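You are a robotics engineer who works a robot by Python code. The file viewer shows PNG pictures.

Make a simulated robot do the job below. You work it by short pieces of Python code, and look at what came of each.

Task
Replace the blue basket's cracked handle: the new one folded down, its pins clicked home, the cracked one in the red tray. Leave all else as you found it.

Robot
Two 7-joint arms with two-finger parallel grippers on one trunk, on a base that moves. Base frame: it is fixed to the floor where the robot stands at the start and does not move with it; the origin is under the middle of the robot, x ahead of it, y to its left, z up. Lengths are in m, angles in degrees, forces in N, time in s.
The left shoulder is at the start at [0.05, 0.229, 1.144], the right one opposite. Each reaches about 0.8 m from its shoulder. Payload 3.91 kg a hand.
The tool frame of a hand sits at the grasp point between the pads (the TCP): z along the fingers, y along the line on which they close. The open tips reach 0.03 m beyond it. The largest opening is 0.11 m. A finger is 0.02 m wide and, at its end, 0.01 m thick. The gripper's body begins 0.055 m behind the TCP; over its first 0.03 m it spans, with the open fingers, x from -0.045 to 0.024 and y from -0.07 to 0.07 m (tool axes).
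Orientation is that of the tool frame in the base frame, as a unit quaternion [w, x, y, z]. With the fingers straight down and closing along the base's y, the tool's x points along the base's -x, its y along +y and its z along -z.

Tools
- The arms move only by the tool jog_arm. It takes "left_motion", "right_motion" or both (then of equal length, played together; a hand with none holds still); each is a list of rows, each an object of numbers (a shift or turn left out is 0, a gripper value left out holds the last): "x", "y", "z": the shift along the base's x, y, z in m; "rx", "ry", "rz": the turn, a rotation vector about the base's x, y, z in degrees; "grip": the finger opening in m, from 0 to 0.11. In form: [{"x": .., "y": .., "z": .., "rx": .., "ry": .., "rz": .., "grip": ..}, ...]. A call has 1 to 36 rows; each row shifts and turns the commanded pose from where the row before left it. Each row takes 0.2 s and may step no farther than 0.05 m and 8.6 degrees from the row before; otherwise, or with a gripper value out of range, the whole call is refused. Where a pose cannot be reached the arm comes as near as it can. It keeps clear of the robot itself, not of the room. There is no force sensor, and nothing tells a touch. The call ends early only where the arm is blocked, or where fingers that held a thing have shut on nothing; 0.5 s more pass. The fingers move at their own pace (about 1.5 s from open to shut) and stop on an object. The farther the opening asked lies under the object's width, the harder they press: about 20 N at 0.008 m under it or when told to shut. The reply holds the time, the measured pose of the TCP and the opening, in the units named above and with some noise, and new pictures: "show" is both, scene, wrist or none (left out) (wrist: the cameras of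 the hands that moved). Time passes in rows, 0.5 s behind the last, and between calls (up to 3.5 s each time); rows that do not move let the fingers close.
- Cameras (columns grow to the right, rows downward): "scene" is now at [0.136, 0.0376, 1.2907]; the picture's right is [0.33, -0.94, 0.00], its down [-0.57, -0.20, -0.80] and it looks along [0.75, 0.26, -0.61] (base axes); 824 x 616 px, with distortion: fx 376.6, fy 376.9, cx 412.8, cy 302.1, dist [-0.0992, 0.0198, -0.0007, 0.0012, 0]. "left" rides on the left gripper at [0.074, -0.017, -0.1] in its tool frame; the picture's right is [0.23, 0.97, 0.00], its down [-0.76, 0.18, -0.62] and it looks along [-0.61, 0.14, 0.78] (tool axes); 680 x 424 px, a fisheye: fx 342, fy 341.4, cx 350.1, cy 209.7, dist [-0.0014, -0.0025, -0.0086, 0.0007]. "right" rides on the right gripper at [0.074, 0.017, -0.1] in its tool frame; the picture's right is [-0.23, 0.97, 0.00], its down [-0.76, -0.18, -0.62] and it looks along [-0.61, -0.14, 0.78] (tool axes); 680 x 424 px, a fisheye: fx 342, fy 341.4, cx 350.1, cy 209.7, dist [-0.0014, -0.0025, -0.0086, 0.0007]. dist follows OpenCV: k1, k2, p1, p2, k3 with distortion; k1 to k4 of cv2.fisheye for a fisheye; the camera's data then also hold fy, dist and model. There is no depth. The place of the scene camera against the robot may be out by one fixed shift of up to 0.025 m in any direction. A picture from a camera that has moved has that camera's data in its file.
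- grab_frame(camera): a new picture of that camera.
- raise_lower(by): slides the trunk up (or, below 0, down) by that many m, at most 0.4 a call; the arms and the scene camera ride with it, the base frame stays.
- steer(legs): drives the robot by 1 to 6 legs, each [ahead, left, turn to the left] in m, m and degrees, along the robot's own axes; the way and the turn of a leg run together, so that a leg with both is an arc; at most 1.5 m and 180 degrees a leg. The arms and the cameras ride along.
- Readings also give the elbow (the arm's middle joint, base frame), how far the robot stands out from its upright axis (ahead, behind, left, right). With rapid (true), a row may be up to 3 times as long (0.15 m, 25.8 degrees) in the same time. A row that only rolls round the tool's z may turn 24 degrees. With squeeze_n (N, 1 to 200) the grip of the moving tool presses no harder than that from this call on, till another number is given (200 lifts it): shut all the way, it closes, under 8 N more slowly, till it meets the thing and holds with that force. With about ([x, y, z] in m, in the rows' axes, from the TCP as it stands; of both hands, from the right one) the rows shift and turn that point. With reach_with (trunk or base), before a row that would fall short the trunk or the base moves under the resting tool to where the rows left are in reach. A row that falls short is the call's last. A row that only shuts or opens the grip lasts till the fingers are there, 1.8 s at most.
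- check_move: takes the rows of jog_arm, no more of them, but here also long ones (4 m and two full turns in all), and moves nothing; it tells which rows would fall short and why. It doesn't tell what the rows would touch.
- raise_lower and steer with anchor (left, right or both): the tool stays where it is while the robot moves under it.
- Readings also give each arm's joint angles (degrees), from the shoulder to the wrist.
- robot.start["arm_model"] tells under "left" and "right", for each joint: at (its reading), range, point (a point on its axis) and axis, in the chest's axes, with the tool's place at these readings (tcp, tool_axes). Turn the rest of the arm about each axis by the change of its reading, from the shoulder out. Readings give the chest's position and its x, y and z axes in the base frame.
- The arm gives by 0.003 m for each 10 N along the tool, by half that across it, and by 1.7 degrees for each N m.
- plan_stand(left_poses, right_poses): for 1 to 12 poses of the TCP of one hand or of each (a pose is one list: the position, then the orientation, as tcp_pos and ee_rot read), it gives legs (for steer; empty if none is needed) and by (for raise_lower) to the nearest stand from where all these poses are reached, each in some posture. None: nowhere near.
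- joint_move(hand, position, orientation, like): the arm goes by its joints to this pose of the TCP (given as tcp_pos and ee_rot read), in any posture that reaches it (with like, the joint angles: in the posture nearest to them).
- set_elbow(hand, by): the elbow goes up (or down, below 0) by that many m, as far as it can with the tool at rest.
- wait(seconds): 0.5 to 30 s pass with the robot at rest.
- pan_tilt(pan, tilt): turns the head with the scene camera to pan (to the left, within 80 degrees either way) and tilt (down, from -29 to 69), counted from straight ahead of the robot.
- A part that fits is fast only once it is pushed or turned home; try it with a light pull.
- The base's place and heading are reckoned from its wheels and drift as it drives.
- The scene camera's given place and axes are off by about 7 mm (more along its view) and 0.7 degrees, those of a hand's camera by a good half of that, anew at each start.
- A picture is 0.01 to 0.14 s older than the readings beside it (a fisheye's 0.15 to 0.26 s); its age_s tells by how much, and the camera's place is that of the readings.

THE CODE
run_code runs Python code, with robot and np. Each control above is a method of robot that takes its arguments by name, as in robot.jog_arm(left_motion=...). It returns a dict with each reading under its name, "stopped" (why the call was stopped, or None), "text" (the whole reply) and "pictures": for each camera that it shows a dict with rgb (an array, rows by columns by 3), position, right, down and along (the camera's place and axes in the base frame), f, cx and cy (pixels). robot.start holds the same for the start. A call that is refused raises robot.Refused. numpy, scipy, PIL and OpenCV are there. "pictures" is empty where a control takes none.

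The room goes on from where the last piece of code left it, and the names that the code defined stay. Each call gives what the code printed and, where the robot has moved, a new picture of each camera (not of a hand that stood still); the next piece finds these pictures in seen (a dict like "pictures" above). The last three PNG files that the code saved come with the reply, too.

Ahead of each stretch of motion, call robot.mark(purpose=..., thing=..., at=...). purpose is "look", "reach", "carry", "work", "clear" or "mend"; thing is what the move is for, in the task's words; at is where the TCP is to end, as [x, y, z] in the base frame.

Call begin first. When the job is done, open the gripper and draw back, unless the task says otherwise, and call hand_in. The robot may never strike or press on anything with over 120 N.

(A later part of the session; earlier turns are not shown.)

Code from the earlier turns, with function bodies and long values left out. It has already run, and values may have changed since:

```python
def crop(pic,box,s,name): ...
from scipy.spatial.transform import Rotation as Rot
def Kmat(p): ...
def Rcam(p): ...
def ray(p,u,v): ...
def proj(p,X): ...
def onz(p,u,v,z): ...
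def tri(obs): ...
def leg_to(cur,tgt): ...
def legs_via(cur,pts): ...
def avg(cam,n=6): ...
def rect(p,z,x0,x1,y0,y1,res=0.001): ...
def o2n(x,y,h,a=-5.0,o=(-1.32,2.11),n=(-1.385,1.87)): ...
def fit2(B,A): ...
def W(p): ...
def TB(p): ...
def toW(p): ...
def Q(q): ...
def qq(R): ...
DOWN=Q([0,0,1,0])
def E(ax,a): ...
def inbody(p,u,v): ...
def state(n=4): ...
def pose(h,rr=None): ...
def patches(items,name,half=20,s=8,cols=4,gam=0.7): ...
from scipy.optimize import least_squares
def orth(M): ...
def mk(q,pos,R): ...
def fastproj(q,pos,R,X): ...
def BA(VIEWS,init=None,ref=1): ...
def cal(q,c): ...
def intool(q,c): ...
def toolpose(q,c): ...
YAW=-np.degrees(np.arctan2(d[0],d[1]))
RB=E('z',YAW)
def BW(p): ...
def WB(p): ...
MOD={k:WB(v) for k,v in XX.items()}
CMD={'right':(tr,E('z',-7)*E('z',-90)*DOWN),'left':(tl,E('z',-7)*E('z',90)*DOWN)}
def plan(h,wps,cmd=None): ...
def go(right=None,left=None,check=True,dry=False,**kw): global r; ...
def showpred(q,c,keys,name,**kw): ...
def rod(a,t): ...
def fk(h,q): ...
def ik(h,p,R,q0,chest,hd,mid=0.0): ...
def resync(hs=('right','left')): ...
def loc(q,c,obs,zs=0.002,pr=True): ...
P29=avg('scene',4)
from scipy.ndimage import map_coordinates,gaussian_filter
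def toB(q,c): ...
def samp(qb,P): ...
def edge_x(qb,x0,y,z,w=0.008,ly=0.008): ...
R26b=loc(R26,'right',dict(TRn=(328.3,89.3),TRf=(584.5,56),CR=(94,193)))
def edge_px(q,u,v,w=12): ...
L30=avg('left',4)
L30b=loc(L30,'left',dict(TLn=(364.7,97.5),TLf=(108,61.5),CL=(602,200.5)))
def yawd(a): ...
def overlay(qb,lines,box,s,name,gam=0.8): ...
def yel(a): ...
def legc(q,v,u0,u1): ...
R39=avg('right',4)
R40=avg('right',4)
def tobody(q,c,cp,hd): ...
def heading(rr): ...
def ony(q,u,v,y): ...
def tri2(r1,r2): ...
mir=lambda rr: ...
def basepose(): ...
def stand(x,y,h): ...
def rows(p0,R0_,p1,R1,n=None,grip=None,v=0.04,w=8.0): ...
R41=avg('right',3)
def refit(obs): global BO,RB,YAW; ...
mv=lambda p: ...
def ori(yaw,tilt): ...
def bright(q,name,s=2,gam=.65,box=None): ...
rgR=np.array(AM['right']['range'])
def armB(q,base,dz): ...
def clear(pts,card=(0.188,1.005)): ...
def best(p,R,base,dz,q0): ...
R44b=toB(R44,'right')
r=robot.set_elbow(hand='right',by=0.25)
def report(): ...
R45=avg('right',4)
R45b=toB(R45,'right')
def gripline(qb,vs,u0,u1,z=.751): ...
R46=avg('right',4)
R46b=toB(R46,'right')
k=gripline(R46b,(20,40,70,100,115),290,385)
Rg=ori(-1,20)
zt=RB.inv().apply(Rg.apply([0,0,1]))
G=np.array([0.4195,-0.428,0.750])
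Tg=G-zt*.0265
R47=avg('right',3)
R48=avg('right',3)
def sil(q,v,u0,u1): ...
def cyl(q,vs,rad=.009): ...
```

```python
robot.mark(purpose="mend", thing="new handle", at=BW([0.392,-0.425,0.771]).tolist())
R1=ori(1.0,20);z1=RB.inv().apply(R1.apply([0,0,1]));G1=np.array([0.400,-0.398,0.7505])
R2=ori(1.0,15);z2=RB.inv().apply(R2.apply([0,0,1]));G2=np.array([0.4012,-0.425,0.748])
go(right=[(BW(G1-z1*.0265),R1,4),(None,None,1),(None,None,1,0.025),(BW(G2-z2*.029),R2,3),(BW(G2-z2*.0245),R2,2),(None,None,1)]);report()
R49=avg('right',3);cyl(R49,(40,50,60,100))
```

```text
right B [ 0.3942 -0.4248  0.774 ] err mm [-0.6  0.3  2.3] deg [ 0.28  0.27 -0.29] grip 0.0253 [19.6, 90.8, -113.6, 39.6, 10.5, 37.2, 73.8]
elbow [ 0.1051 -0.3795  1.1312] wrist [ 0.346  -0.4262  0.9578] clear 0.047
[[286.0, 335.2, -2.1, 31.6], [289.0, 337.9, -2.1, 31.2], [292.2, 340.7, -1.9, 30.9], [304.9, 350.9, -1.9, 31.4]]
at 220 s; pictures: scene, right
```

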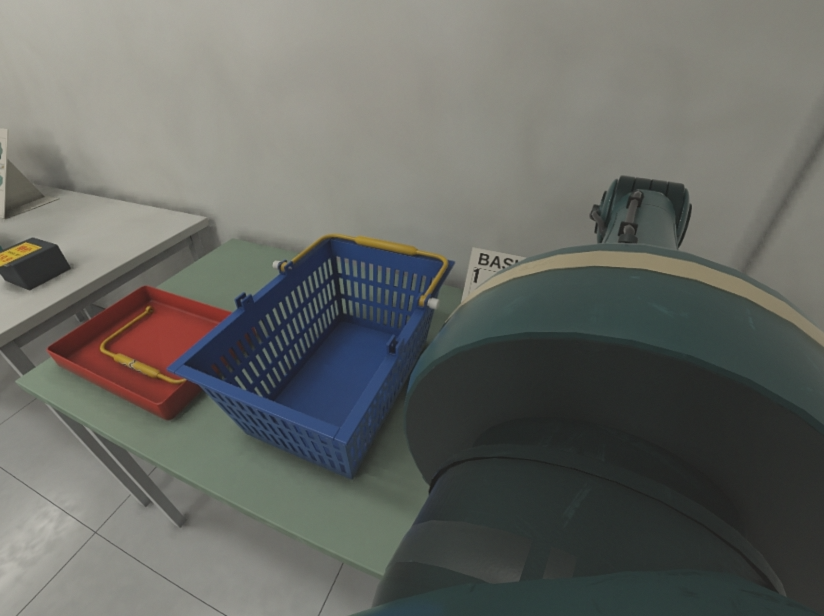

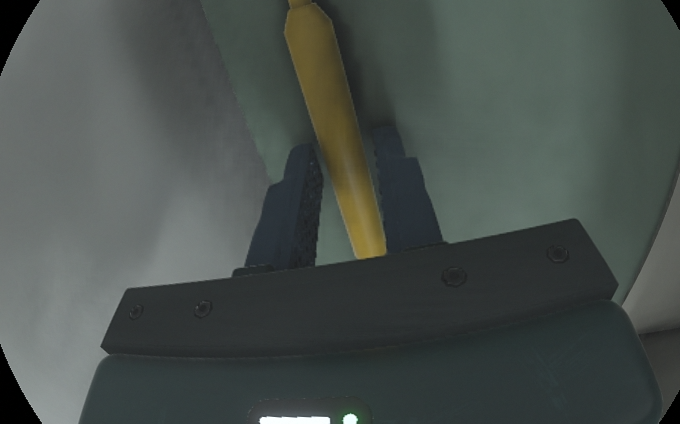

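```python
go(right=[(None,None,1,0.0)]);R50=avg('right',3);cyl(R50,(40,50,60,100))
robot.mark(purpose="carry", thing="new handle", at=BW([-0.145,0.004,0.965]).tolist())
T2=G2-z2*.0245
go(right=[(BW(T2+[0,0,.028]),R2,3)]);report()
R51=avg('right',3);cyl(R51,(40,50,60,100))
patches([(R50,325,65),(R51,325,65),(R40,325,65)],'a.png',half=65,s=4,cols=3,gam=.6)
```

```text
right B [ 0.3962 -0.4255  0.7743] err mm [ 1.3 -0.6  2.6] deg [ 0.19  0.03 -0.3 ] grip 0.0168 [19.5, 90.8, -113.5, 39.7, 10.7, 36.7, 73.6]
[[288.4, 338.1, -1.0, 30.5], [291.6, 340.9, -0.9, 30.1], [294.7, 343.5, -0.8, 30.1], [307.1, 353.3, -0.9, 30.7]]
right B [ 0.3953 -0.4243  0.7981] err mm [ 0.5  0.7 -1.6] deg [ 0.03  0.03 -0.32] grip 0.0168 [20.5, 96.2, -109.0, 45.2, 2.2, 35.8, 77.4]
elbow [ 0.1039 -0.3873  1.1587] wrist [ 0.3462 -0.425   0.9817] clear 0.067
[[289.1, 338.5, -0.9, 31.3], [292.1, 341.3, -0.7, 30.4], [295.1, 343.9, -0.7, 30.1], [307.5, 353.5, -0.8, 31.3]]
at 222 s; pictures: scene, right, a.png
```

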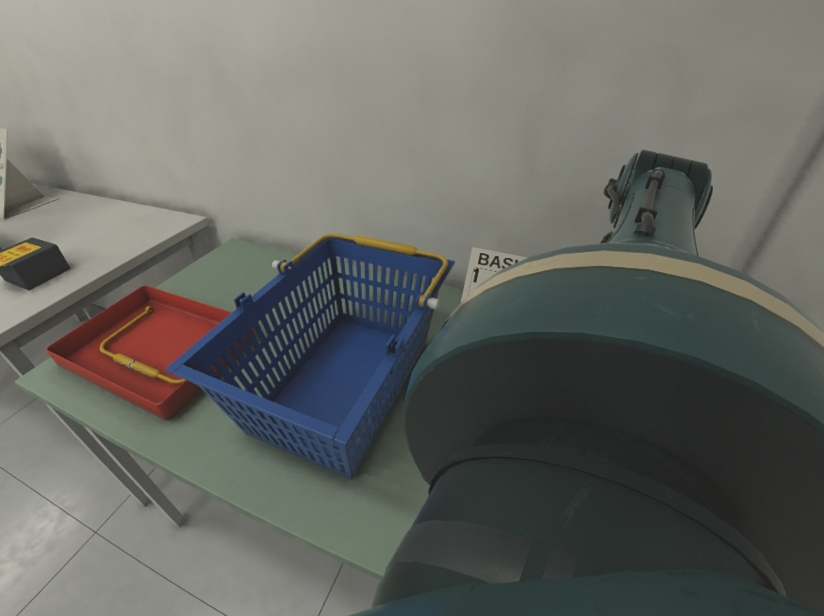

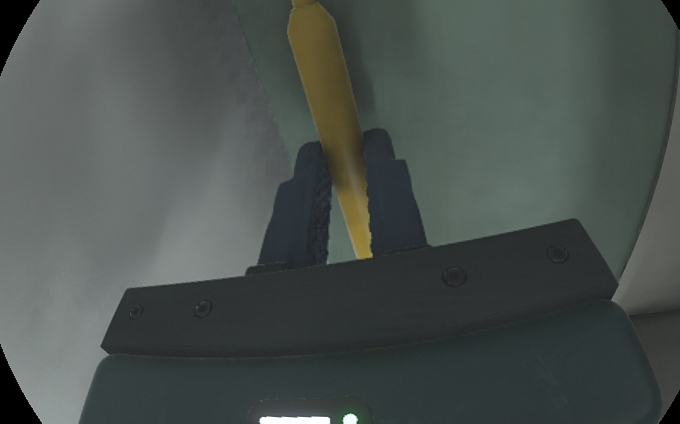

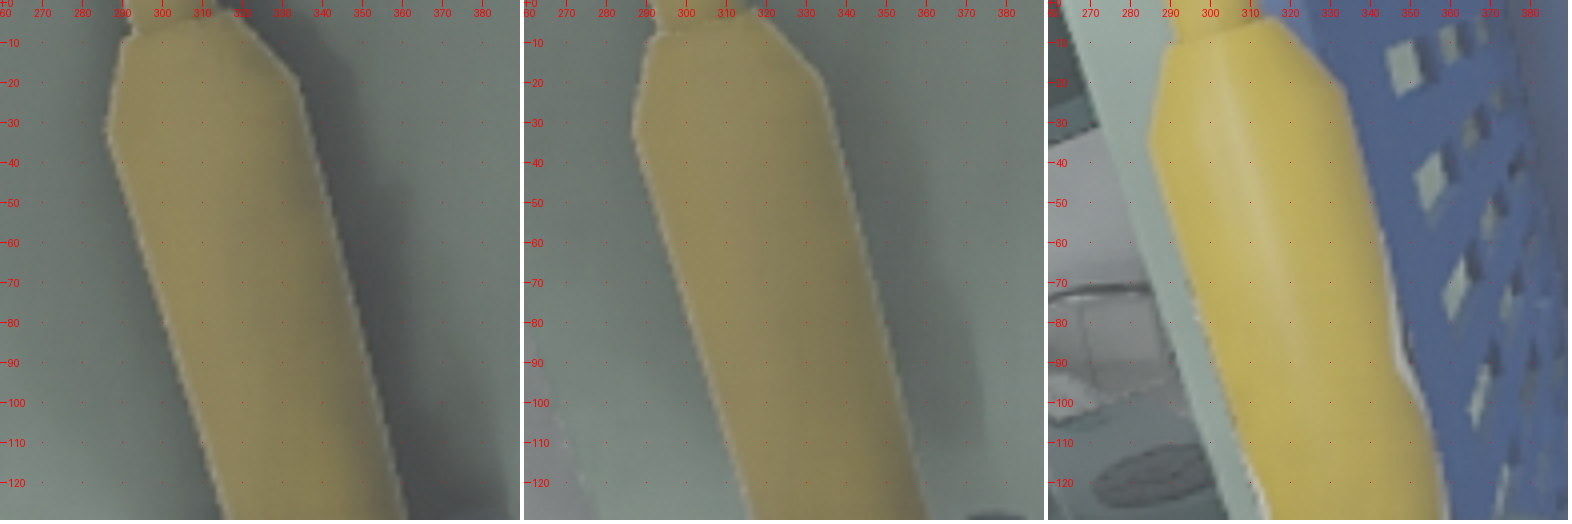

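```python
go(right=[(BW(T2+[0.003,0,.10]),R2,3),(BW([0.395,-0.42,1.0]),R2,4),(BW([0.37,-0.40,1.09]),R2,3)]);report()
R52=avg('right',2);cyl(R52,(40,60));P52=avg('scene',3);crop(P52,(540,60,780,260),4,'a.png')
pb=[(BW([0.29,-0.25,1.10]),ori(25,15),5),(BW([0.18,-0.10,1.09]),ori(58,15),5),(BW([0.05,-0.03,1.06]),ori(95,15),5)]
go(right=pb,dry=True)
go(right=pb+[(BW([-0.25,0.1,1.06]),ori(170,15),9),(BW([-0.45,0.0,1.06]),ori(250,15),10)],dry=True)
```

```text
right B [ 0.3714 -0.4009  1.0893] err mm [ 1.3 -1.1 -0.7] deg [ 0.03  0.03 -0.32] grip 0.0168 [10.0, 134.0, -84.2, 62.5, -14.7, 57.8, 89.8]
elbow [ 0.0271 -0.3993  1.3433] wrist [ 0.3223 -0.4016  1.2729] clear 0.289
[[289.5, 338.9, -0.8, 31.3], [295.6, 344.0, -0.7, 31.2]]
CHECK: every row is in reach
CHECK: every row is in reach
at 224 s; pictures: scene, right, a.png
```

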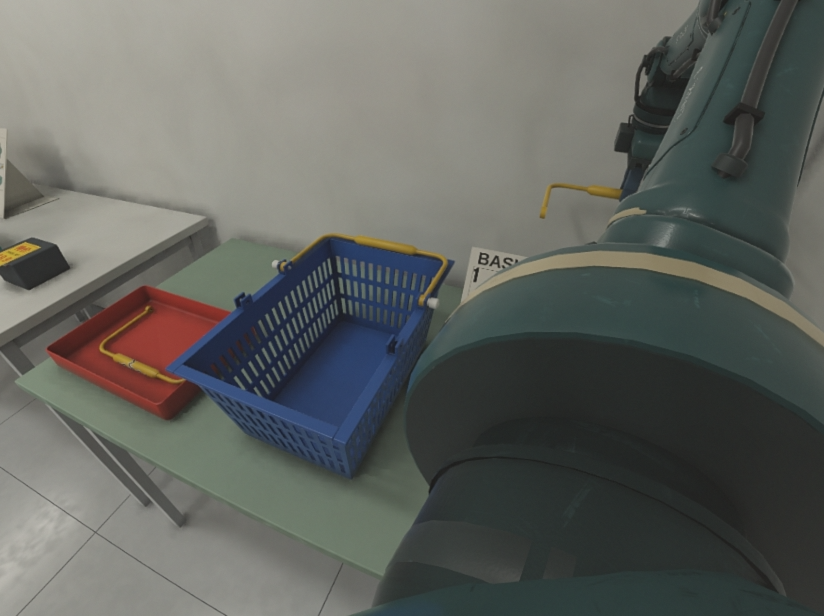

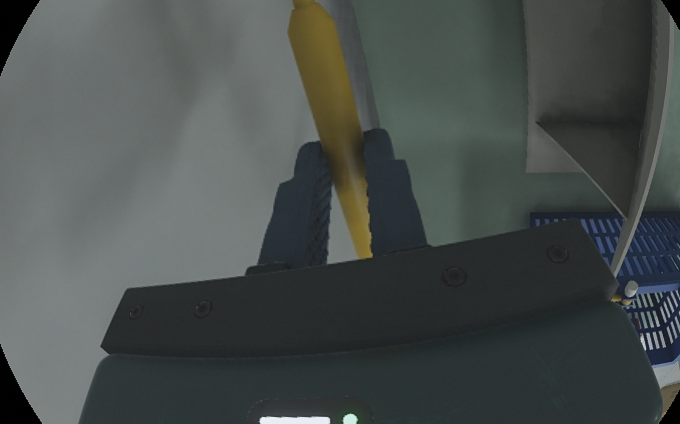

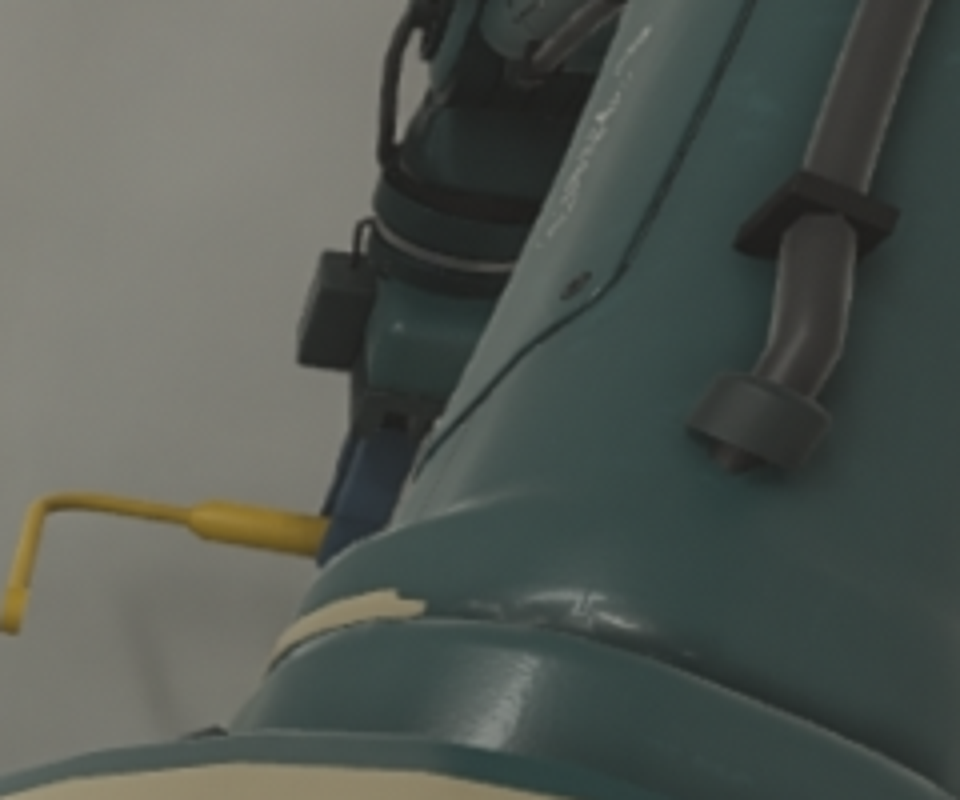

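```python
go(right=pb);print(WB(r['right_elbow']),r['time'])
R53=avg('right',2);cyl(R53,(40,60))
```

```text
right B [ 0.0508 -0.0299  1.0588] err mm [ 0.8 -0.  -1.2] deg [-0.18  0.14 -0.2 ] grip 0.0168 [4.9, 128.2, -14.9, 111.8, -54.5, 55.3, 85.4]
[ 0.0447 -0.3647  1.3325] 227.6
[[288.3, 338.9, -0.5, 28.1], [294.9, 344.0, -0.6, 29.2]]
at 228 s; pictures: scene, right
```

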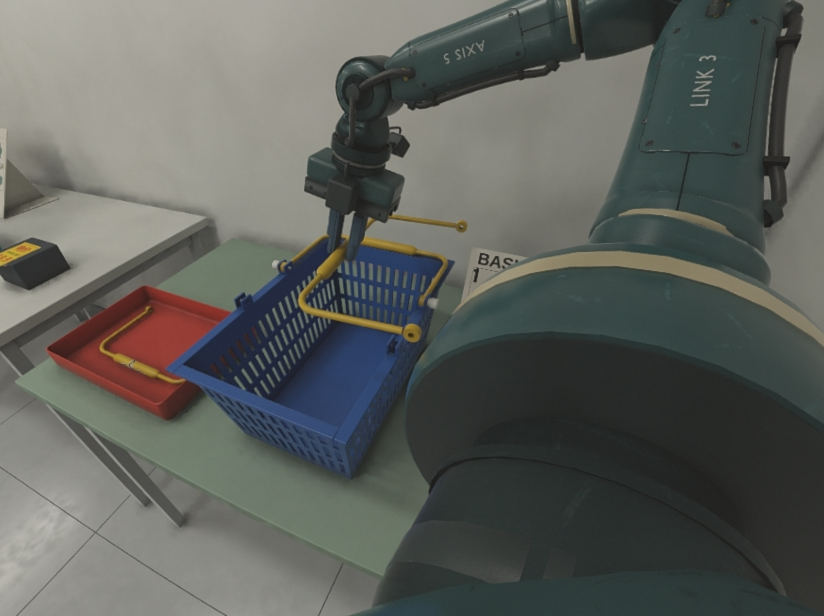

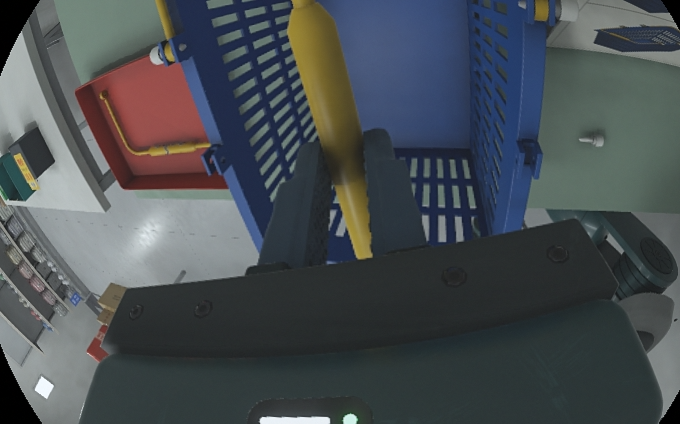

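```python
q0=np.array(r['right_joint angles']);ch=np.array(r['chest position']);hd=heading(r);base=(*WB(ch)[:2],hd-YAW)
for pos,yw,like in(([-0.13,0.03,1.07],170,[110,45,-95,105,-70,100,60]),([-0.13,0.03,1.07],170,[85,50,-60,105,-85,110,60]),([-0.13,0.05,1.07],140,[95,45,-70,105,-80,100,80])):
    q1,e=ik('right',BW(pos),ori(yw,15),np.array(like,float),ch,hd);print(q1.round(0),e)
    for t in(.2,.4,.6,.8):
        p_,R_,pts=armB(q0+(q1-q0)*t,base,0)
        eyes=[p_+R_@(np.array([sx*.132,0,.0265])+.142*np.array([0,np.cos(.262),-np.sin(.262)])) for sx in(-1,1)]
        print('  ',t,p_,R_[:,2],[round(x[2],3) for x in eyes])
```

```text
[108.  63. -91. 108. -68.  90.  49.] 7.878951977970583e-05
   0.2 [ 0.0623 -0.0555  1.0401] [-0.1858  0.3104 -0.9323] [np.float64(1.024), np.float64(0.985)]
   0.4 [ 0.0297 -0.0449  1.0167] [-0.3673  0.3073 -0.8778] [np.float64(1.003), np.float64(0.936)]
   0.6 [-0.028  -0.0144  1.0135] [-0.4837  0.2264 -0.8454] [np.float64(0.991), np.float64(0.924)]
   0.8 [-0.0882  0.0137  1.0338] [-0.4586  0.1098 -0.8818] [np.float64(1.0), np.float64(0.963)]
[ 94.  62. -75. 108. -72.  96.  51.] 0.00019891202314323235
   0.2 [ 0.0587 -0.0527  1.0419] [-0.1737  0.2899 -0.9412] [np.float64(1.026), np.float64(0.992)]
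   0.4 [ 0.0302 -0.045   1.0212] [-0.3352  0.2773 -0.9004] [np.float64(1.009), np.float64(0.95)]
   0.6 [-0.0211 -0.0183  1.017 ] [-0.4396  0.2046 -0.8746] [np.float64(0.997), np.float64(0.937)]
   0.8 [-0.0793  0.0102  1.0348] [-0.4244  0.1034 -0.8995] [np.float64(1.004), np.float64(0.97)]
[ 90.  61. -70. 109. -81.  95.  82.] 6.309970161082619e-05
   0.2 [ 0.0593 -0.0499  1.0411] [-0.1533  0.2926 -0.9439] [np.float64(1.027), np.float64(0.992)]
   0.4 [ 0.0332 -0.0397  1.0198] [-0.2898  0.2898 -0.9122] [np.float64(1.016), np.float64(0.952)]
   0.6 [-0.0159 -0.0096  1.0147] [-0.3744  0.2421 -0.8951] [np.float64(1.01), np.float64(0.94)]
   0.8 [-0.0745  0.0242  1.0327] [-0.3536  0.1803 -0.9179] [np.float64(1.019), np.float64(0.969)]
at 228 s; pictures: none, as the robot has not moved
```

```python
def ik_el(p,R,ez,q0):
    def f(q):
        a,b,pts=armB(q,base,0);return np.r_[(a-p)*1000,Rot.from_matrix(b@R.T).as_rotvec()*200,(ez-pts[3][2])*100]
    s=least_squares(f,q0,bounds=(rgR[:,0],rgR[:,1]));return s.x,np.linalg.norm(s.fun)
def sim(qa,q1):
    for t in(.25,.5,.75):
        p_,R_,pts=armB(qa+(q1-qa)*t,base,0)
        eyes=[p_+R_@(np.array([sx*.132,0,.0265])+k*.142*np.array([0,np.cos(.262),-np.sin(.262)])) for sx in(-1,1) for k in(0,1)]
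        print('  ',t,p_,round(min(x[2] for x in eyes),3))
oB=lambda y:(RB.inv()*ori(y,15)).as_matrix()
for ez in(1.25,1.21):
    qa,e=ik_el(np.array([.05,-.03,1.06]),oB(95),ez,q0);print(ez,qa.round(0),round(e,2))
    for pos,yw in(([-0.06,0.02,1.07],125),([-0.10,0.03,1.08],140)):
        q1,e=ik_el(np.array(pos),oB(yw),1.15,np.array([90,70,-75,108,-80,95,80.]));print(' ',q1.round(0),round(e,2));sim(qa,q1)
```

```text
1.25 [ 12. 110.  -8. 112. -71.  73.  95.] 0.0
  [ 89.  73. -68. 112. -81.  95.  87.] 0.0
   0.25 [ 0.0472 -0.038   1.0457] 1.005
   0.5 [ 0.0195 -0.0246  1.0372] 0.987
   0.75 [-0.0206 -0.0013  1.045 ] 0.998
  [ 89.  66. -66. 111. -79.  97.  79.] 0.0
   0.25 [ 0.0402 -0.0344  1.0434] 0.998
   0.5 [ 0.0021 -0.0159  1.0364] 0.979
   0.75 [-0.0497  0.0101  1.0492] 0.996
1.21 [ 16. 102.  -5. 112. -77.  81.  97.] 0.0
  [ 89.  73. -68. 112. -81.  95.  87.] 0.0
   0.25 [ 0.0393 -0.0304  1.0471] 1.008
   0.5 [ 0.0109 -0.0162  1.0419] 0.996
   0.75 [-0.0255  0.0033  1.0498] 1.007
  [ 89.  66. -66. 111. -79.  97.  79.] 0.0
   0.25 [ 0.0322 -0.0269  1.045 ] 1.003
   0.5 [-0.0067 -0.0081  1.0414] 0.989
   0.75 [-0.0549  0.0141  1.0541] 1.005
at 228 s; pictures: none, as the robot has not moved
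```

```python
r=robot.set_elbow(hand='right',by=-0.14);print(r['stopped'],r['right_joint angles'],WB(r['right_elbow']))
qa=np.array(r['right_joint angles']);pos=np.array([-0.09,0.03,1.09])
q1,e=ik_el(pos,oB(135),1.15,np.array([90,70,-75,108,-80,95,80.]));print(q1.round(0),e);sim(qa,q1)
if 90<qa[1]<106 and -10<qa[0]<70:
    try:
        r=robot.joint_move(hand='right',position=BW(pos).tolist(),orientation=qq(ori(135,15)),like=q1.tolist());print(r['stopped'],r['right_joint angles'],r['right_gripper_width']);resync()
    except robot.Refused as e: print('refused',e)
```

```text
None [18.3, 99.3, -6.2, 111.8, -79.1, 83.0, 97.9] [ 0.1018 -0.3717  1.1985]
[ 89.  67. -64. 110. -79.  99.  82.] 3.29259314909342e-11
   0.25 [ 0.032  -0.0246  1.0481] 1.007
   0.5 [-0.0044 -0.006   1.0483] 0.998
   0.75 [-0.0484  0.0149  1.0631] 1.017
None [90.2, 67.1, -65.6, 110.3, -78.9, 98.3, 82.8] 0.0168
at 232 s; pictures: scene, right
```

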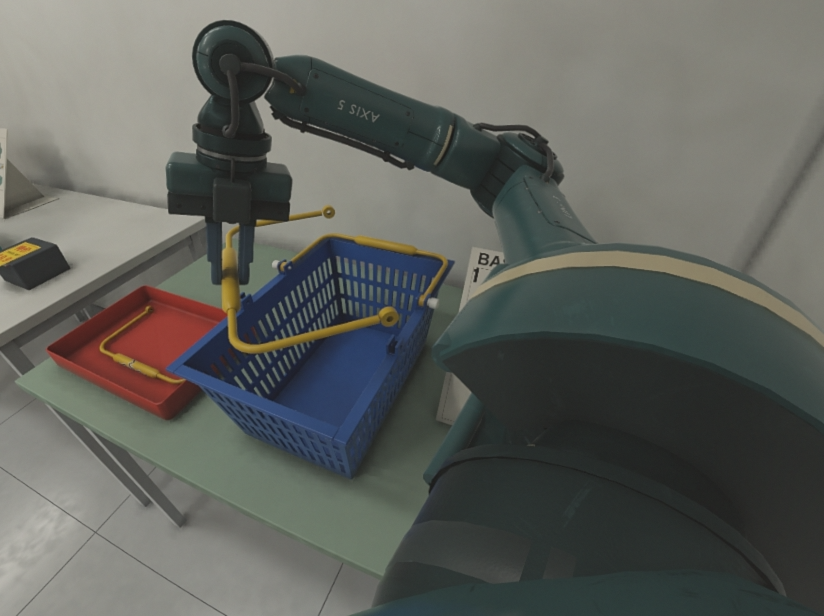

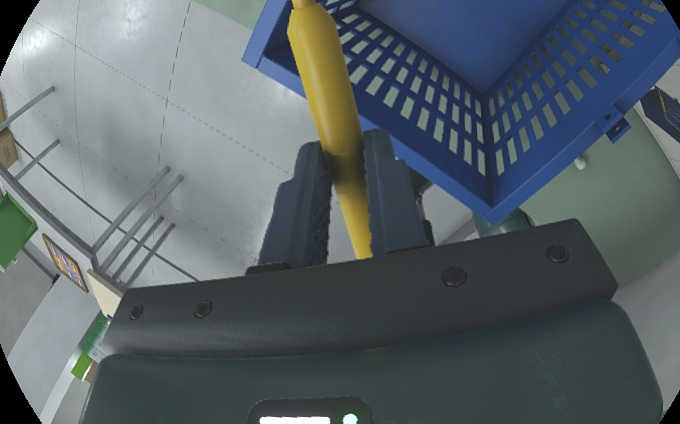

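```python
r=robot.pan_tilt(pan=0,tilt=38)
lg=legs_via(basepose(),[stand(-0.505,-0.28,80),stand(-0.468,-0.072,-2)]);print(lg)
r=robot.steer(legs=lg);print(r['stopped'],WB(r['chest position']),heading(r)-YAW,r['right_gripper_width'],r['left_gripper_width']);resync()
P54=avg('scene',6)
```

```text
[[0.060141935872143684, 0.07995809987361473, -1.982959370590379], [0.17413878306915928, 0.15091540947337395, -82.0]]
None [-0.4669 -0.0709  1.1448] -3.7977509160709824 0.0168 0.0143
at 238 s; pictures: scene, right, left
```

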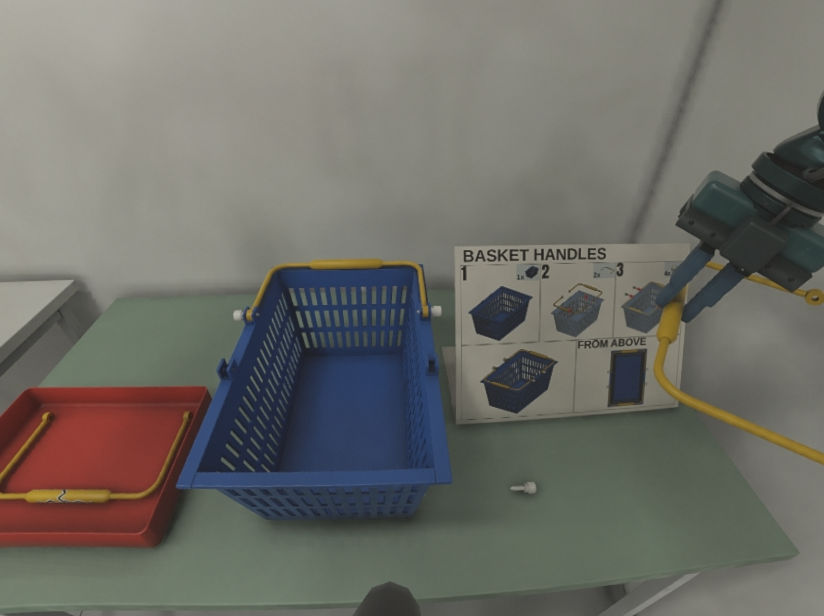

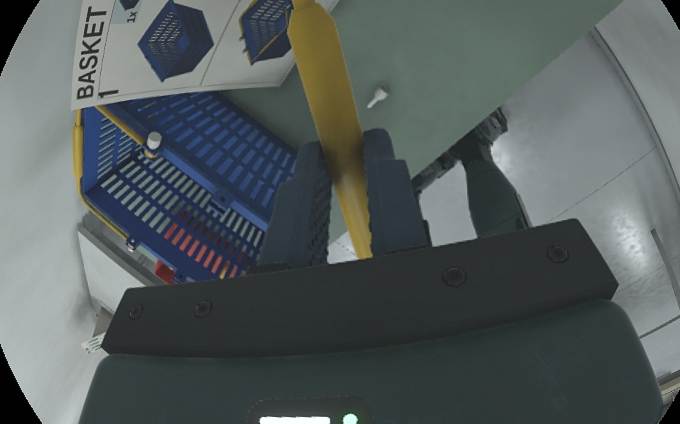

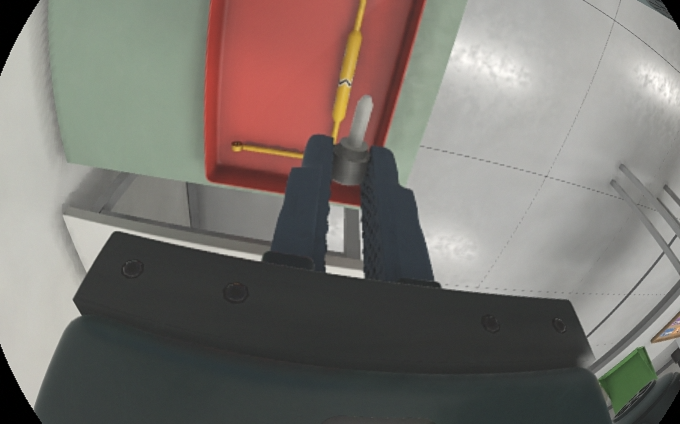

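```python
patches([(P54,178,486),(P54,451,481),(P54,247,314),(P54,428,311),(P54,226,369),(P54,433,365)],'a.png',half=18,s=10,cols=3)
```

```text
at 238 s; pictures: a.png
```

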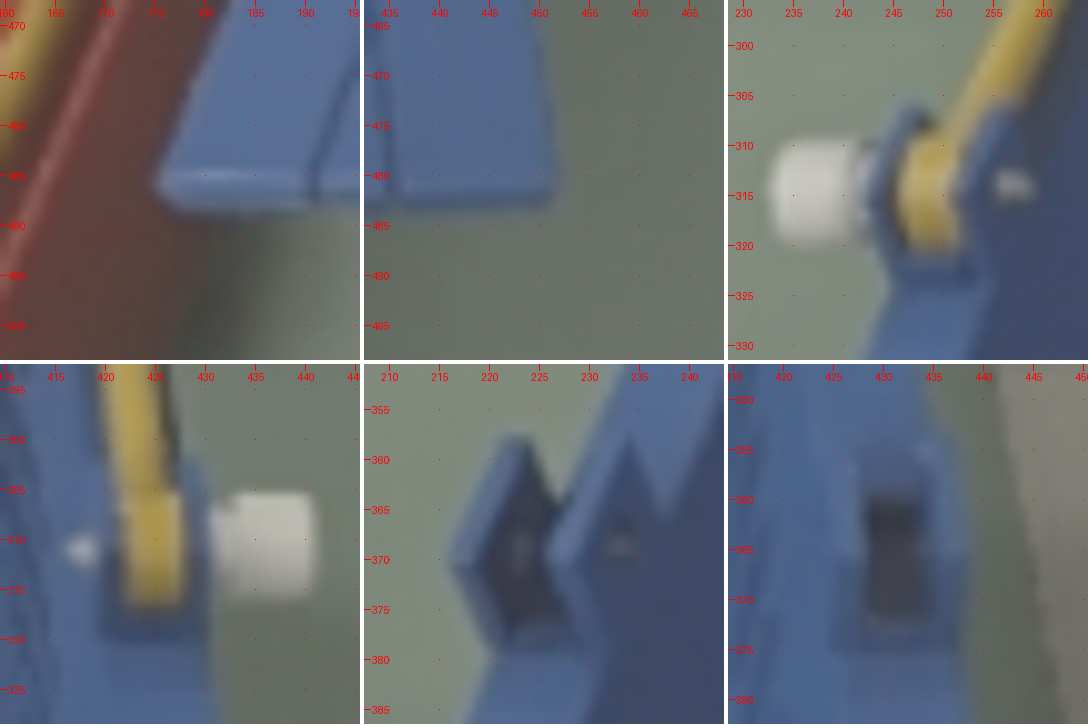

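```python
refit([(P54,'scene',MOD[k],u) for k,u in dict(CL=(175.3,485.6),CR=(451.8,480.6),TLf=(258.7,314.2),TRf=(416.5,311),HLf=(238.2,314.6),HRf=(436.4,310.7)).items()])
RLd=RB*E('z',90)*DOWN;RRd=RB*E('z',-90)*DOWN
Rp=ori(180,15);zp=RB.inv().apply(Rp.apply([0,0,1]));Tp=np.array([-0.142,-0.001,0.939])-zp*.0265;print(Tp,WB(pose('right')[0]),WB(pose('left')[0]))
robot.mark(purpose="carry", thing="new handle", at=BW(Tp).tolist())
go(right=[(BW([-0.09,-0.2,1.085]),ori(108,15),7),(BW([-0.125,-0.04,1.04]),ori(165,15),7),(BW(Tp+[0,0,.032]),Rp,3)],
   left=[(BW([-0.03,0.28,1.04]),RLd,7),(BW([0,0.205,0.972]),RLd,6),(BW([0,0.184,0.9625]),RLd,4)])
L55=avg('left',4);R55=avg('right',4);P55=avg('scene',6)
```

```text
frame shift [-0.0027 -0.0037 -0.8768] res [-0.1 -0.1  0.1  0.1 -0.7 -0.1  0.2 -0.1 -0.1 -0.2  0.5 -0.2]
[-0.1351 -0.001   0.9646] [-0.0537 -0.3829  1.0903] [-0.0752  0.3566  1.1006]
right B [-0.1344 -0.0012  0.9954] err mm [ 0.7 -0.3 -1.2] deg [-0.19 -0.09 -0.31] grip 0.0168 [86.8, -1.0, -80.3, 90.6, -78.0, 100.0, 1.2]
left B [0.0003 0.1842 0.9619] err mm [ 0.3  0.1 -0.6] deg [-0.33 -0.14 -0.11] grip 0.0143 [-53.6, 130.3, 42.8, 104.9, 108.7, -67.9, 134.8]
at 242 s; pictures: scene, right, left
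```

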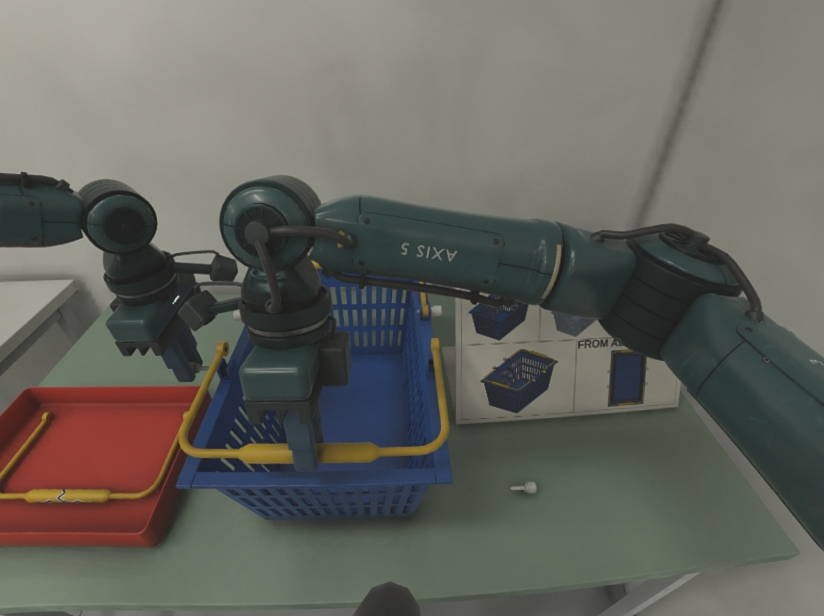

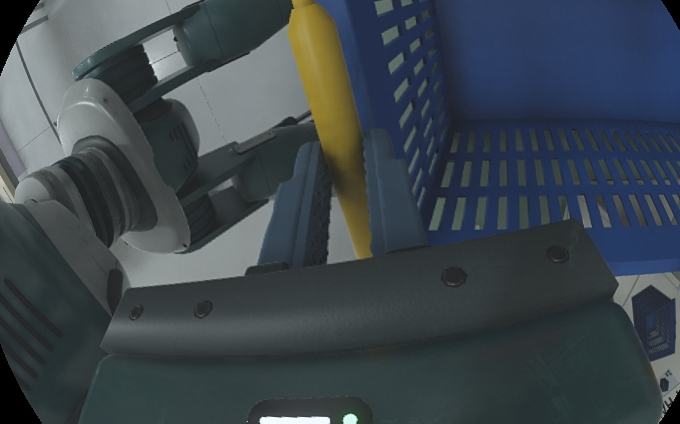

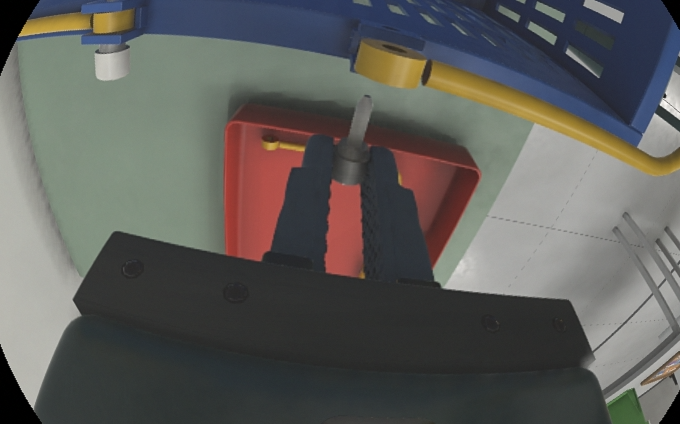

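```python
for s_,sg in(('L',1),('R',-1)):
    for nm,x0 in(('n',0),('f',.1096)):
        MOD[f'E{s_}{nm}i+']=np.array([x0+.0105,sg*.1235,.9505]);MOD[f'E{s_}{nm}i-']=np.array([x0-.0105,sg*.1235,.9505])
        MOD[f'E{s_}{nm}o+']=np.array([x0+.0105,sg*.140,.9505]);MOD[f'E{s_}{nm}o-']=np.array([x0-.0105,sg*.140,.9505])
    MOD[f'O{s_}']=np.array([0,sg*.1235,.940])
def pp(qb,keys): return fastproj(qb,qb['position'],Rcam(qb),np.array([MOD[k] if isinstance(k,str) else k for k in keys]))
KL=[k for k in MOD if k[1]=='L'];KR=[k for k in MOD if k[1]=='R']
L55b=toB(L55,'left')
patches([(L30,360,128,pp(L30b,KL)),(L30,110,95,pp(L30b,KL)),(L30,602,195,pp(L30b,KL)),(L55,388,50,pp(L55b,KL)),(L55,113,40,pp(L55b,KL)),(L55,632,140,pp(L55b,KL))],'a.png',half=42,s=6,cols=3)
```

```text
at 242 s; pictures: a.png
```

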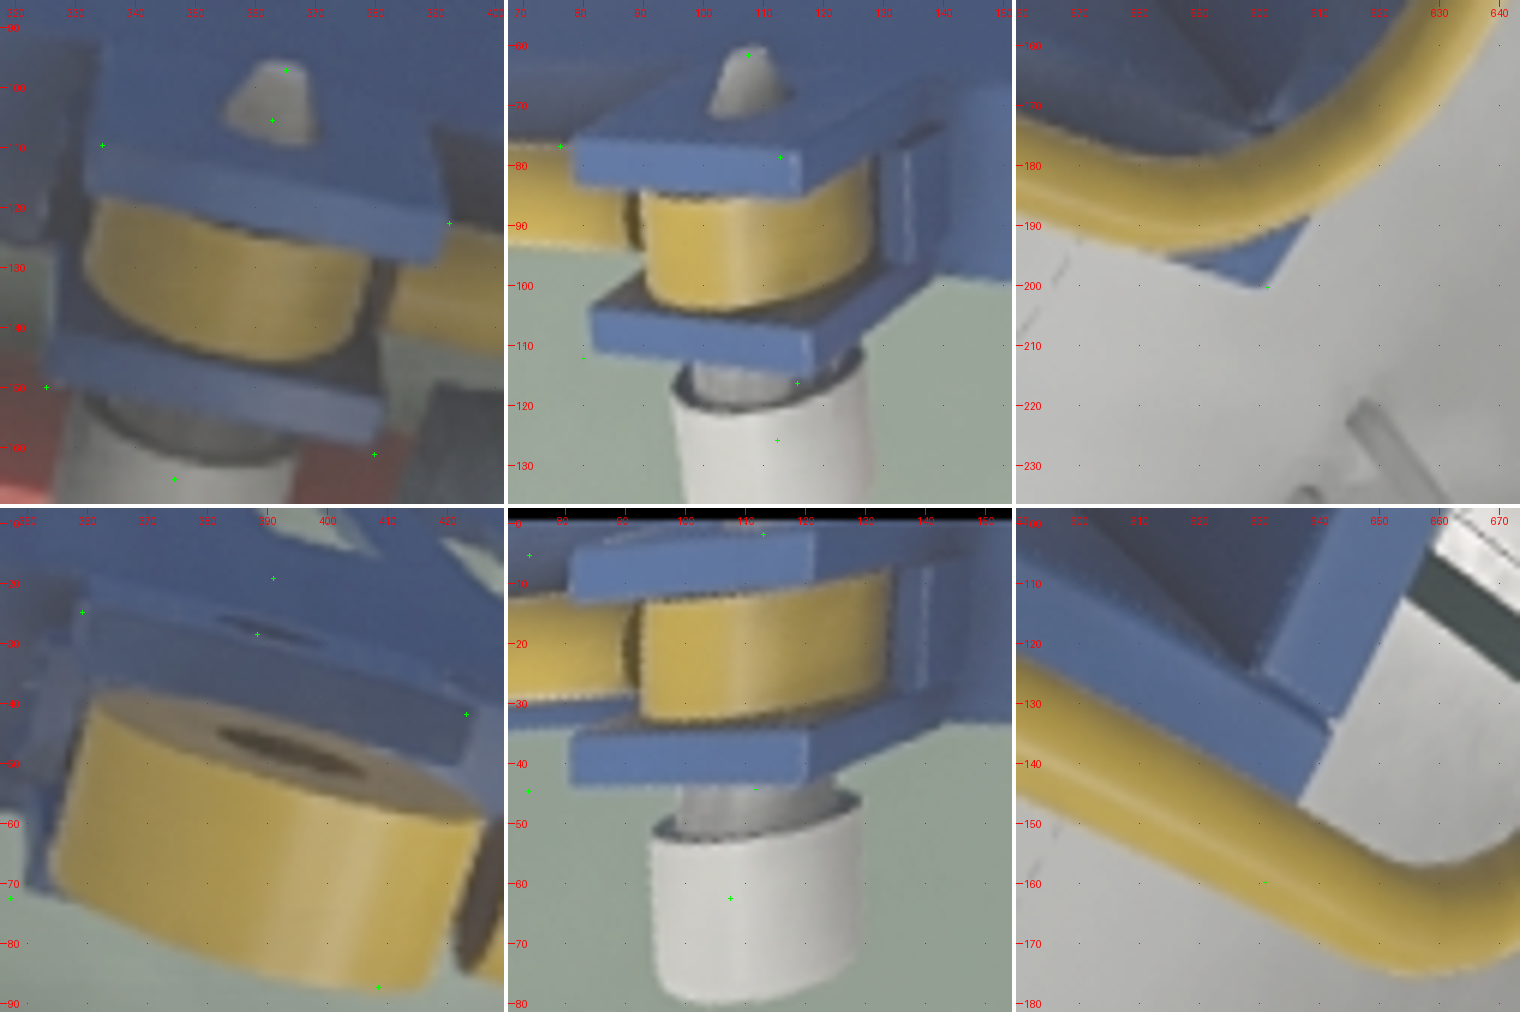

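```python
o30={'ELni+':(332.2,108.8),'ELni-':(392.5,121.3),'ELno+':(325.3,148.8),'ELno-':(380.5,159.7),'ELfi+':(78.7,75.3),'ELfi-':(116.7,77.2),'ELfo+':(81.7,111.2),'ELfo-':(118.3,114.8)}
def setears(a,z,yi,yo):
    for s_,sg in(('L',1),('R',-1)):
        for nm,x0 in(('n',0),('f',.1096)):
            for t,y in(('i',yi),('o',yo)):
                MOD[f'E{s_}{nm}{t}+']=np.array([x0+a,sg*y,z]);MOD[f'E{s_}{nm}{t}-']=np.array([x0-a,sg*y,z])
def f(x): setears(*x);return (pp(L30b,list(o30))-np.array(list(o30.values()))).ravel()
s=least_squares(f,[.0105,.95,.1235,.14],x_scale=.001);print(s.x,s.fun.round(1));setears(*s.x)
L55b=loc(L55,'left',{'ELni+':(360.2,20.7),'ELni-':(425.5,39),'ELno+':(349.5,70.3),'ELfi+':(80.8,4.8),'ELfi-':(121.3,1.5),'ELfo+':(80.8,43.8),'ELfo-':(120.5,43.8)})
P55b=loc(P55,'scene',dict(CL=(175.3,485.6),CR=(451.8,480.6),TLf=(258.7,314.2),TRf=(416.5,311),HLf=(238.2,314.6),HRf=(436.4,310.7),OL=(233.2,368.5)))
def centres(qb,P,Tn,rad=.0045):
    """measured centre of a yellow rod across its predicted place"""
    out=[];a=qb['rgb'].astype(float);Y=(a[...,1]-a[...,2])/(a.sum(-1)+20)+0.35*np.minimum((a[...,0]-a[...,1])/(a.sum(-1)+20),0.05)
    for p,t in zip(P,Tn):
        u=pp(qb,[p,p+t*.002]);d=(u[1]-u[0]);d/=np.linalg.norm(d);n=np.array([-d[1],d[0]])
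        w=qb['f']*rad/np.linalg.norm(p-qb['position']);ss=np.arange(-2.6*w-3,2.6*w+3,.25);pts=u[0]+ss[:,None]*n
        if pts.min()<1 or pts[:,0].max()>a.shape[1]-8 or pts[:,1].max()>a.shape[0]-2: continue
        y=np.mean([map_coordinates(Y,[pts[:,1]+k*d[1],pts[:,0]+k*d[0]],order=1) for k in(-1,0,1)],0);k=y.argmax()
        if y[k]<0.17: continue
        e=[]
        for sg in(-1,1):
            i=k
            while 0<i<len(y)-1 and y[i]>.45*y[k]: i+=sg
            bg=y[np.clip(i+8*sg,0,len(y)-1)];th=(bg+y[k]*.92)/2;j=k
            while 0<j<len(y)-1 and y[j]>th:j+=sg
            e.append(ss[j])
        if abs((e[1]-e[0])/(2*w)-1)<.35: out.append((p,u[0]+n*np.mean(e),n,(e[1]-e[0])/(2*w)*rad))
    return out
HP=[(np.array([x,sg*.132,0]),np.array([1.,0,0])) for sg in(-1,1) for x in np.arange(-.11,-.015,.008)]+[(np.array([-.142,sg*y,0]),np.array([0,1.,0])) for sg in(-1,1) for y in np.arange(.074,.106,.006)]
def hfit(views,x0,extra=(),pr=True):
    x=np.array(x0,float)
    Tr=lambda x,p:Rot.from_rotvec(np.radians(x[3:])).apply(p)+x[:3]
    for it in range(3):
        Rm=Rot.from_rotvec(np.radians(x[3:]));M=[]
        for qb in views:
            for (p,t) in HP:
                c=centres(qb,[Tr(x,p)],[Rm.apply(t)])
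                if c: M.append((qb,p,c[0][1],c[0][2],c[0][3]))
        def f(x): return np.r_[[(pp(qb,[Tr(x,p)])[0]-u)@n for qb,p,u,n,_ in M],np.ravel([2*(pp(qb,[Tr(x,np.array(p))])[0]-u) for qb,p,u in extra]),(x[3:5])*.3]
        s=least_squares(f,x,loss='soft_l1',f_scale=.5,x_scale=[.001]*3+[.3]*3);x=s.x
    if pr:
        print('n',len(M),'rms',np.sqrt(np.mean(s.fun**2)).round(2),'rot',x[3:].round(2),'rad',np.median([m[4] for m in M]).round(4),'extra',s.fun[len(M):-2].round(1))
        print(' eyeL',Tr(x,[0,.132,0]),'eyeR',Tr(x,[0,-.132,0]),'grip',Tr(x,[-.142,0,0]))
    return x
P29b=toB(P29,'scene')
print('old, in place');hfit([L30b,R26b,P29b],[0,0,.94,0,0,0]);hfit([L30b,P29b],[0,0,.94,0,0,0])
print('new');x55=hfit([L55b,P55b],[0,0,.97,0,0,0]);x55=hfit([L55b,P55b],x55,extra=[(L55b,[0,.128,0],(394.2,48.2)),(P55b,[0,-.132,0],(435.3,344.5))])
patches([(P55,435,355),(P55,224,358)],'a.png',half=28,s=10,cols=2)
```

```text
[0.0109 0.9486 0.1237 0.1403] [ 1.3 -0.6  0.3  0.1 -0.9 -0.6 -0.2  0.  -0.4  0.5 -0.5  0.6  0.3 -0.1  0.6  0.4]
left shift mm [0.6 0.7 1.8] rot [-0.01 -0.08 -0.64] res [ 0.5  1.6 -0.2 -0.2 -0.  -1.4 -0.   0.4 -0.1 -0.  -0.1  0.2 -0.4 -0.5]
  tool in basket [0.0022 0.1837 0.9628] x axis [-0.0124 -0.9999  0.0042] z axis [ 0.005  -0.0043 -1.    ]
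scene shift mm [-0.6 -0.4  1.3] rot [ 0.03 -0.03  0.01] res [ 0.2 -0.1 -0.   0.1 -0.6  0.1  0.1  0.1 -0.   0.1  0.4 -0.  -0.1 -0.4]
old, in place
n 70 rms 0.6 rot [-0.52  1.9   0.43] rad 0.0044 extra []
 eyeL [0.0027 0.133  0.937 ] eyeR [ 0.0048 -0.131   0.9393] grip [-0.1382 -0.      0.9429]
n 52 rms 0.21 rot [0.04 1.94 0.76] rad 0.0046 extra []
 eyeL [0.0025 0.1331 0.9374] eyeR [ 0.006  -0.1309  0.9372] grip [-0.1376 -0.0008  0.9421]
new
n 47 rms 0.42 rot [-1.14 -0.62 -0.9 ] rad 0.0045 extra []
 eyeL [0.0023 0.1297 0.9729] eyeR [-0.0018 -0.1343  0.9781] grip [-0.1417 -0.0001  0.9739]
n 47 rms 0.55 rot [-0.81 -0.28 -0.76] rad 0.0045 extra [ 0.1 -0.5 -2.4 -0.2]
 eyeL [0.0021 0.1298 0.9725] eyeR [-0.0014 -0.1341  0.9763] grip [-0.1416 -0.0003  0.9737]
at 242 s; pictures: a.png
```

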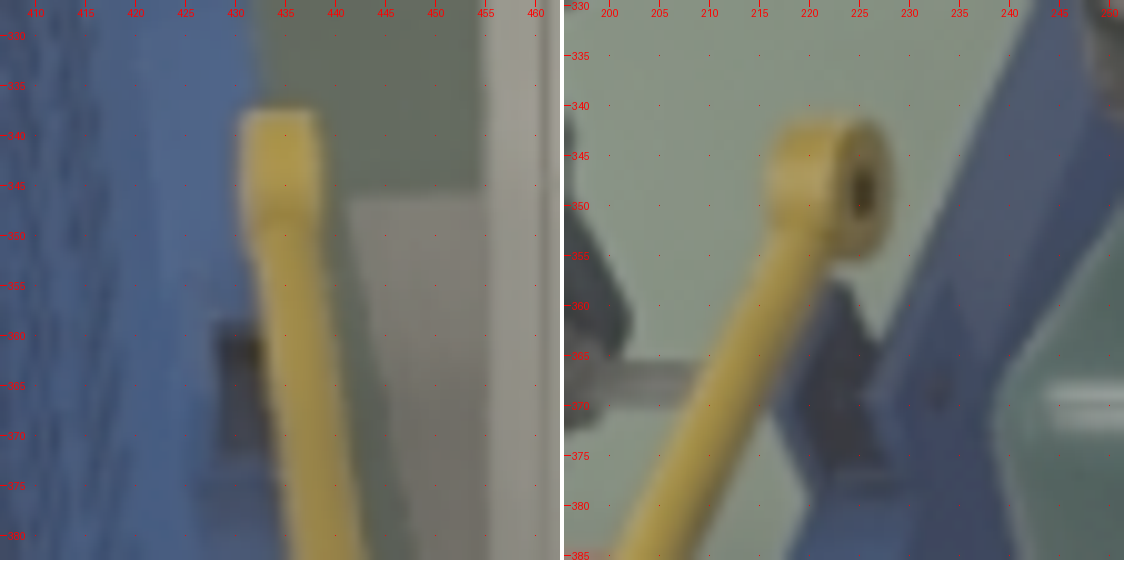

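```python
print(tri([(L55b,394.2,48.2),(P55b,225.3,348.7)]),tri([(L55b,389.8,28),(P55b,233.2,368.5)]),[onz(P55b,434.6,344.3,z) for z in(.972,.975)])
P29b=loc(P29,'scene',dict(CL=(189.3,484.8),CR=(466.3,482.6),TRf=(429,313),HRf=(448,312.6)))
patches([(P29,190,485),(P29,466,483),(P29,440,313),(P29,258,314),(P29,236,368),(P29,445,365)],'b.png',half=18,s=10,cols=3)
Rp=ori(180.7,15);Tp=Tp+[0,0.0004,0]
go(right=[(BW(Tp+[0,0,.0195]),Rp,3)])
L56=avg('left',4);P56=avg('scene',6)
patches([(L56,388,50),(P56,433,360),(P56,225,360),(L56,113,40)],'a.png',half=42,s=8,cols=2)
```

```text
(array([0.0023, 0.1254, 0.9725]), [0.0006, 0.0006]) (array([0.0002, 0.124 , 0.939 ]), [0.0003, 0.0003]) [array([ 0.0032, -0.1354,  0.972 ]), array([ 0.0001, -0.135 ,  0.975 ])]
scene shift mm [-9.   5.4  1.2] rot [-0.05 -0.13 -0.97] res [ 0.3  0.1 -0.3  0.4 -0.6 -0.5  0.6 -0.4]
right B [-0.1341 -0.0008  0.9831] err mm [ 1.  -0.3 -1. ] deg [-0.06  0.06 -0.04] grip 0.0168 [85.6, -1.0, -81.5, 90.7, -79.2, 99.1, -0.2]
at 243 s; pictures: scene, right, b.png, a.png
```

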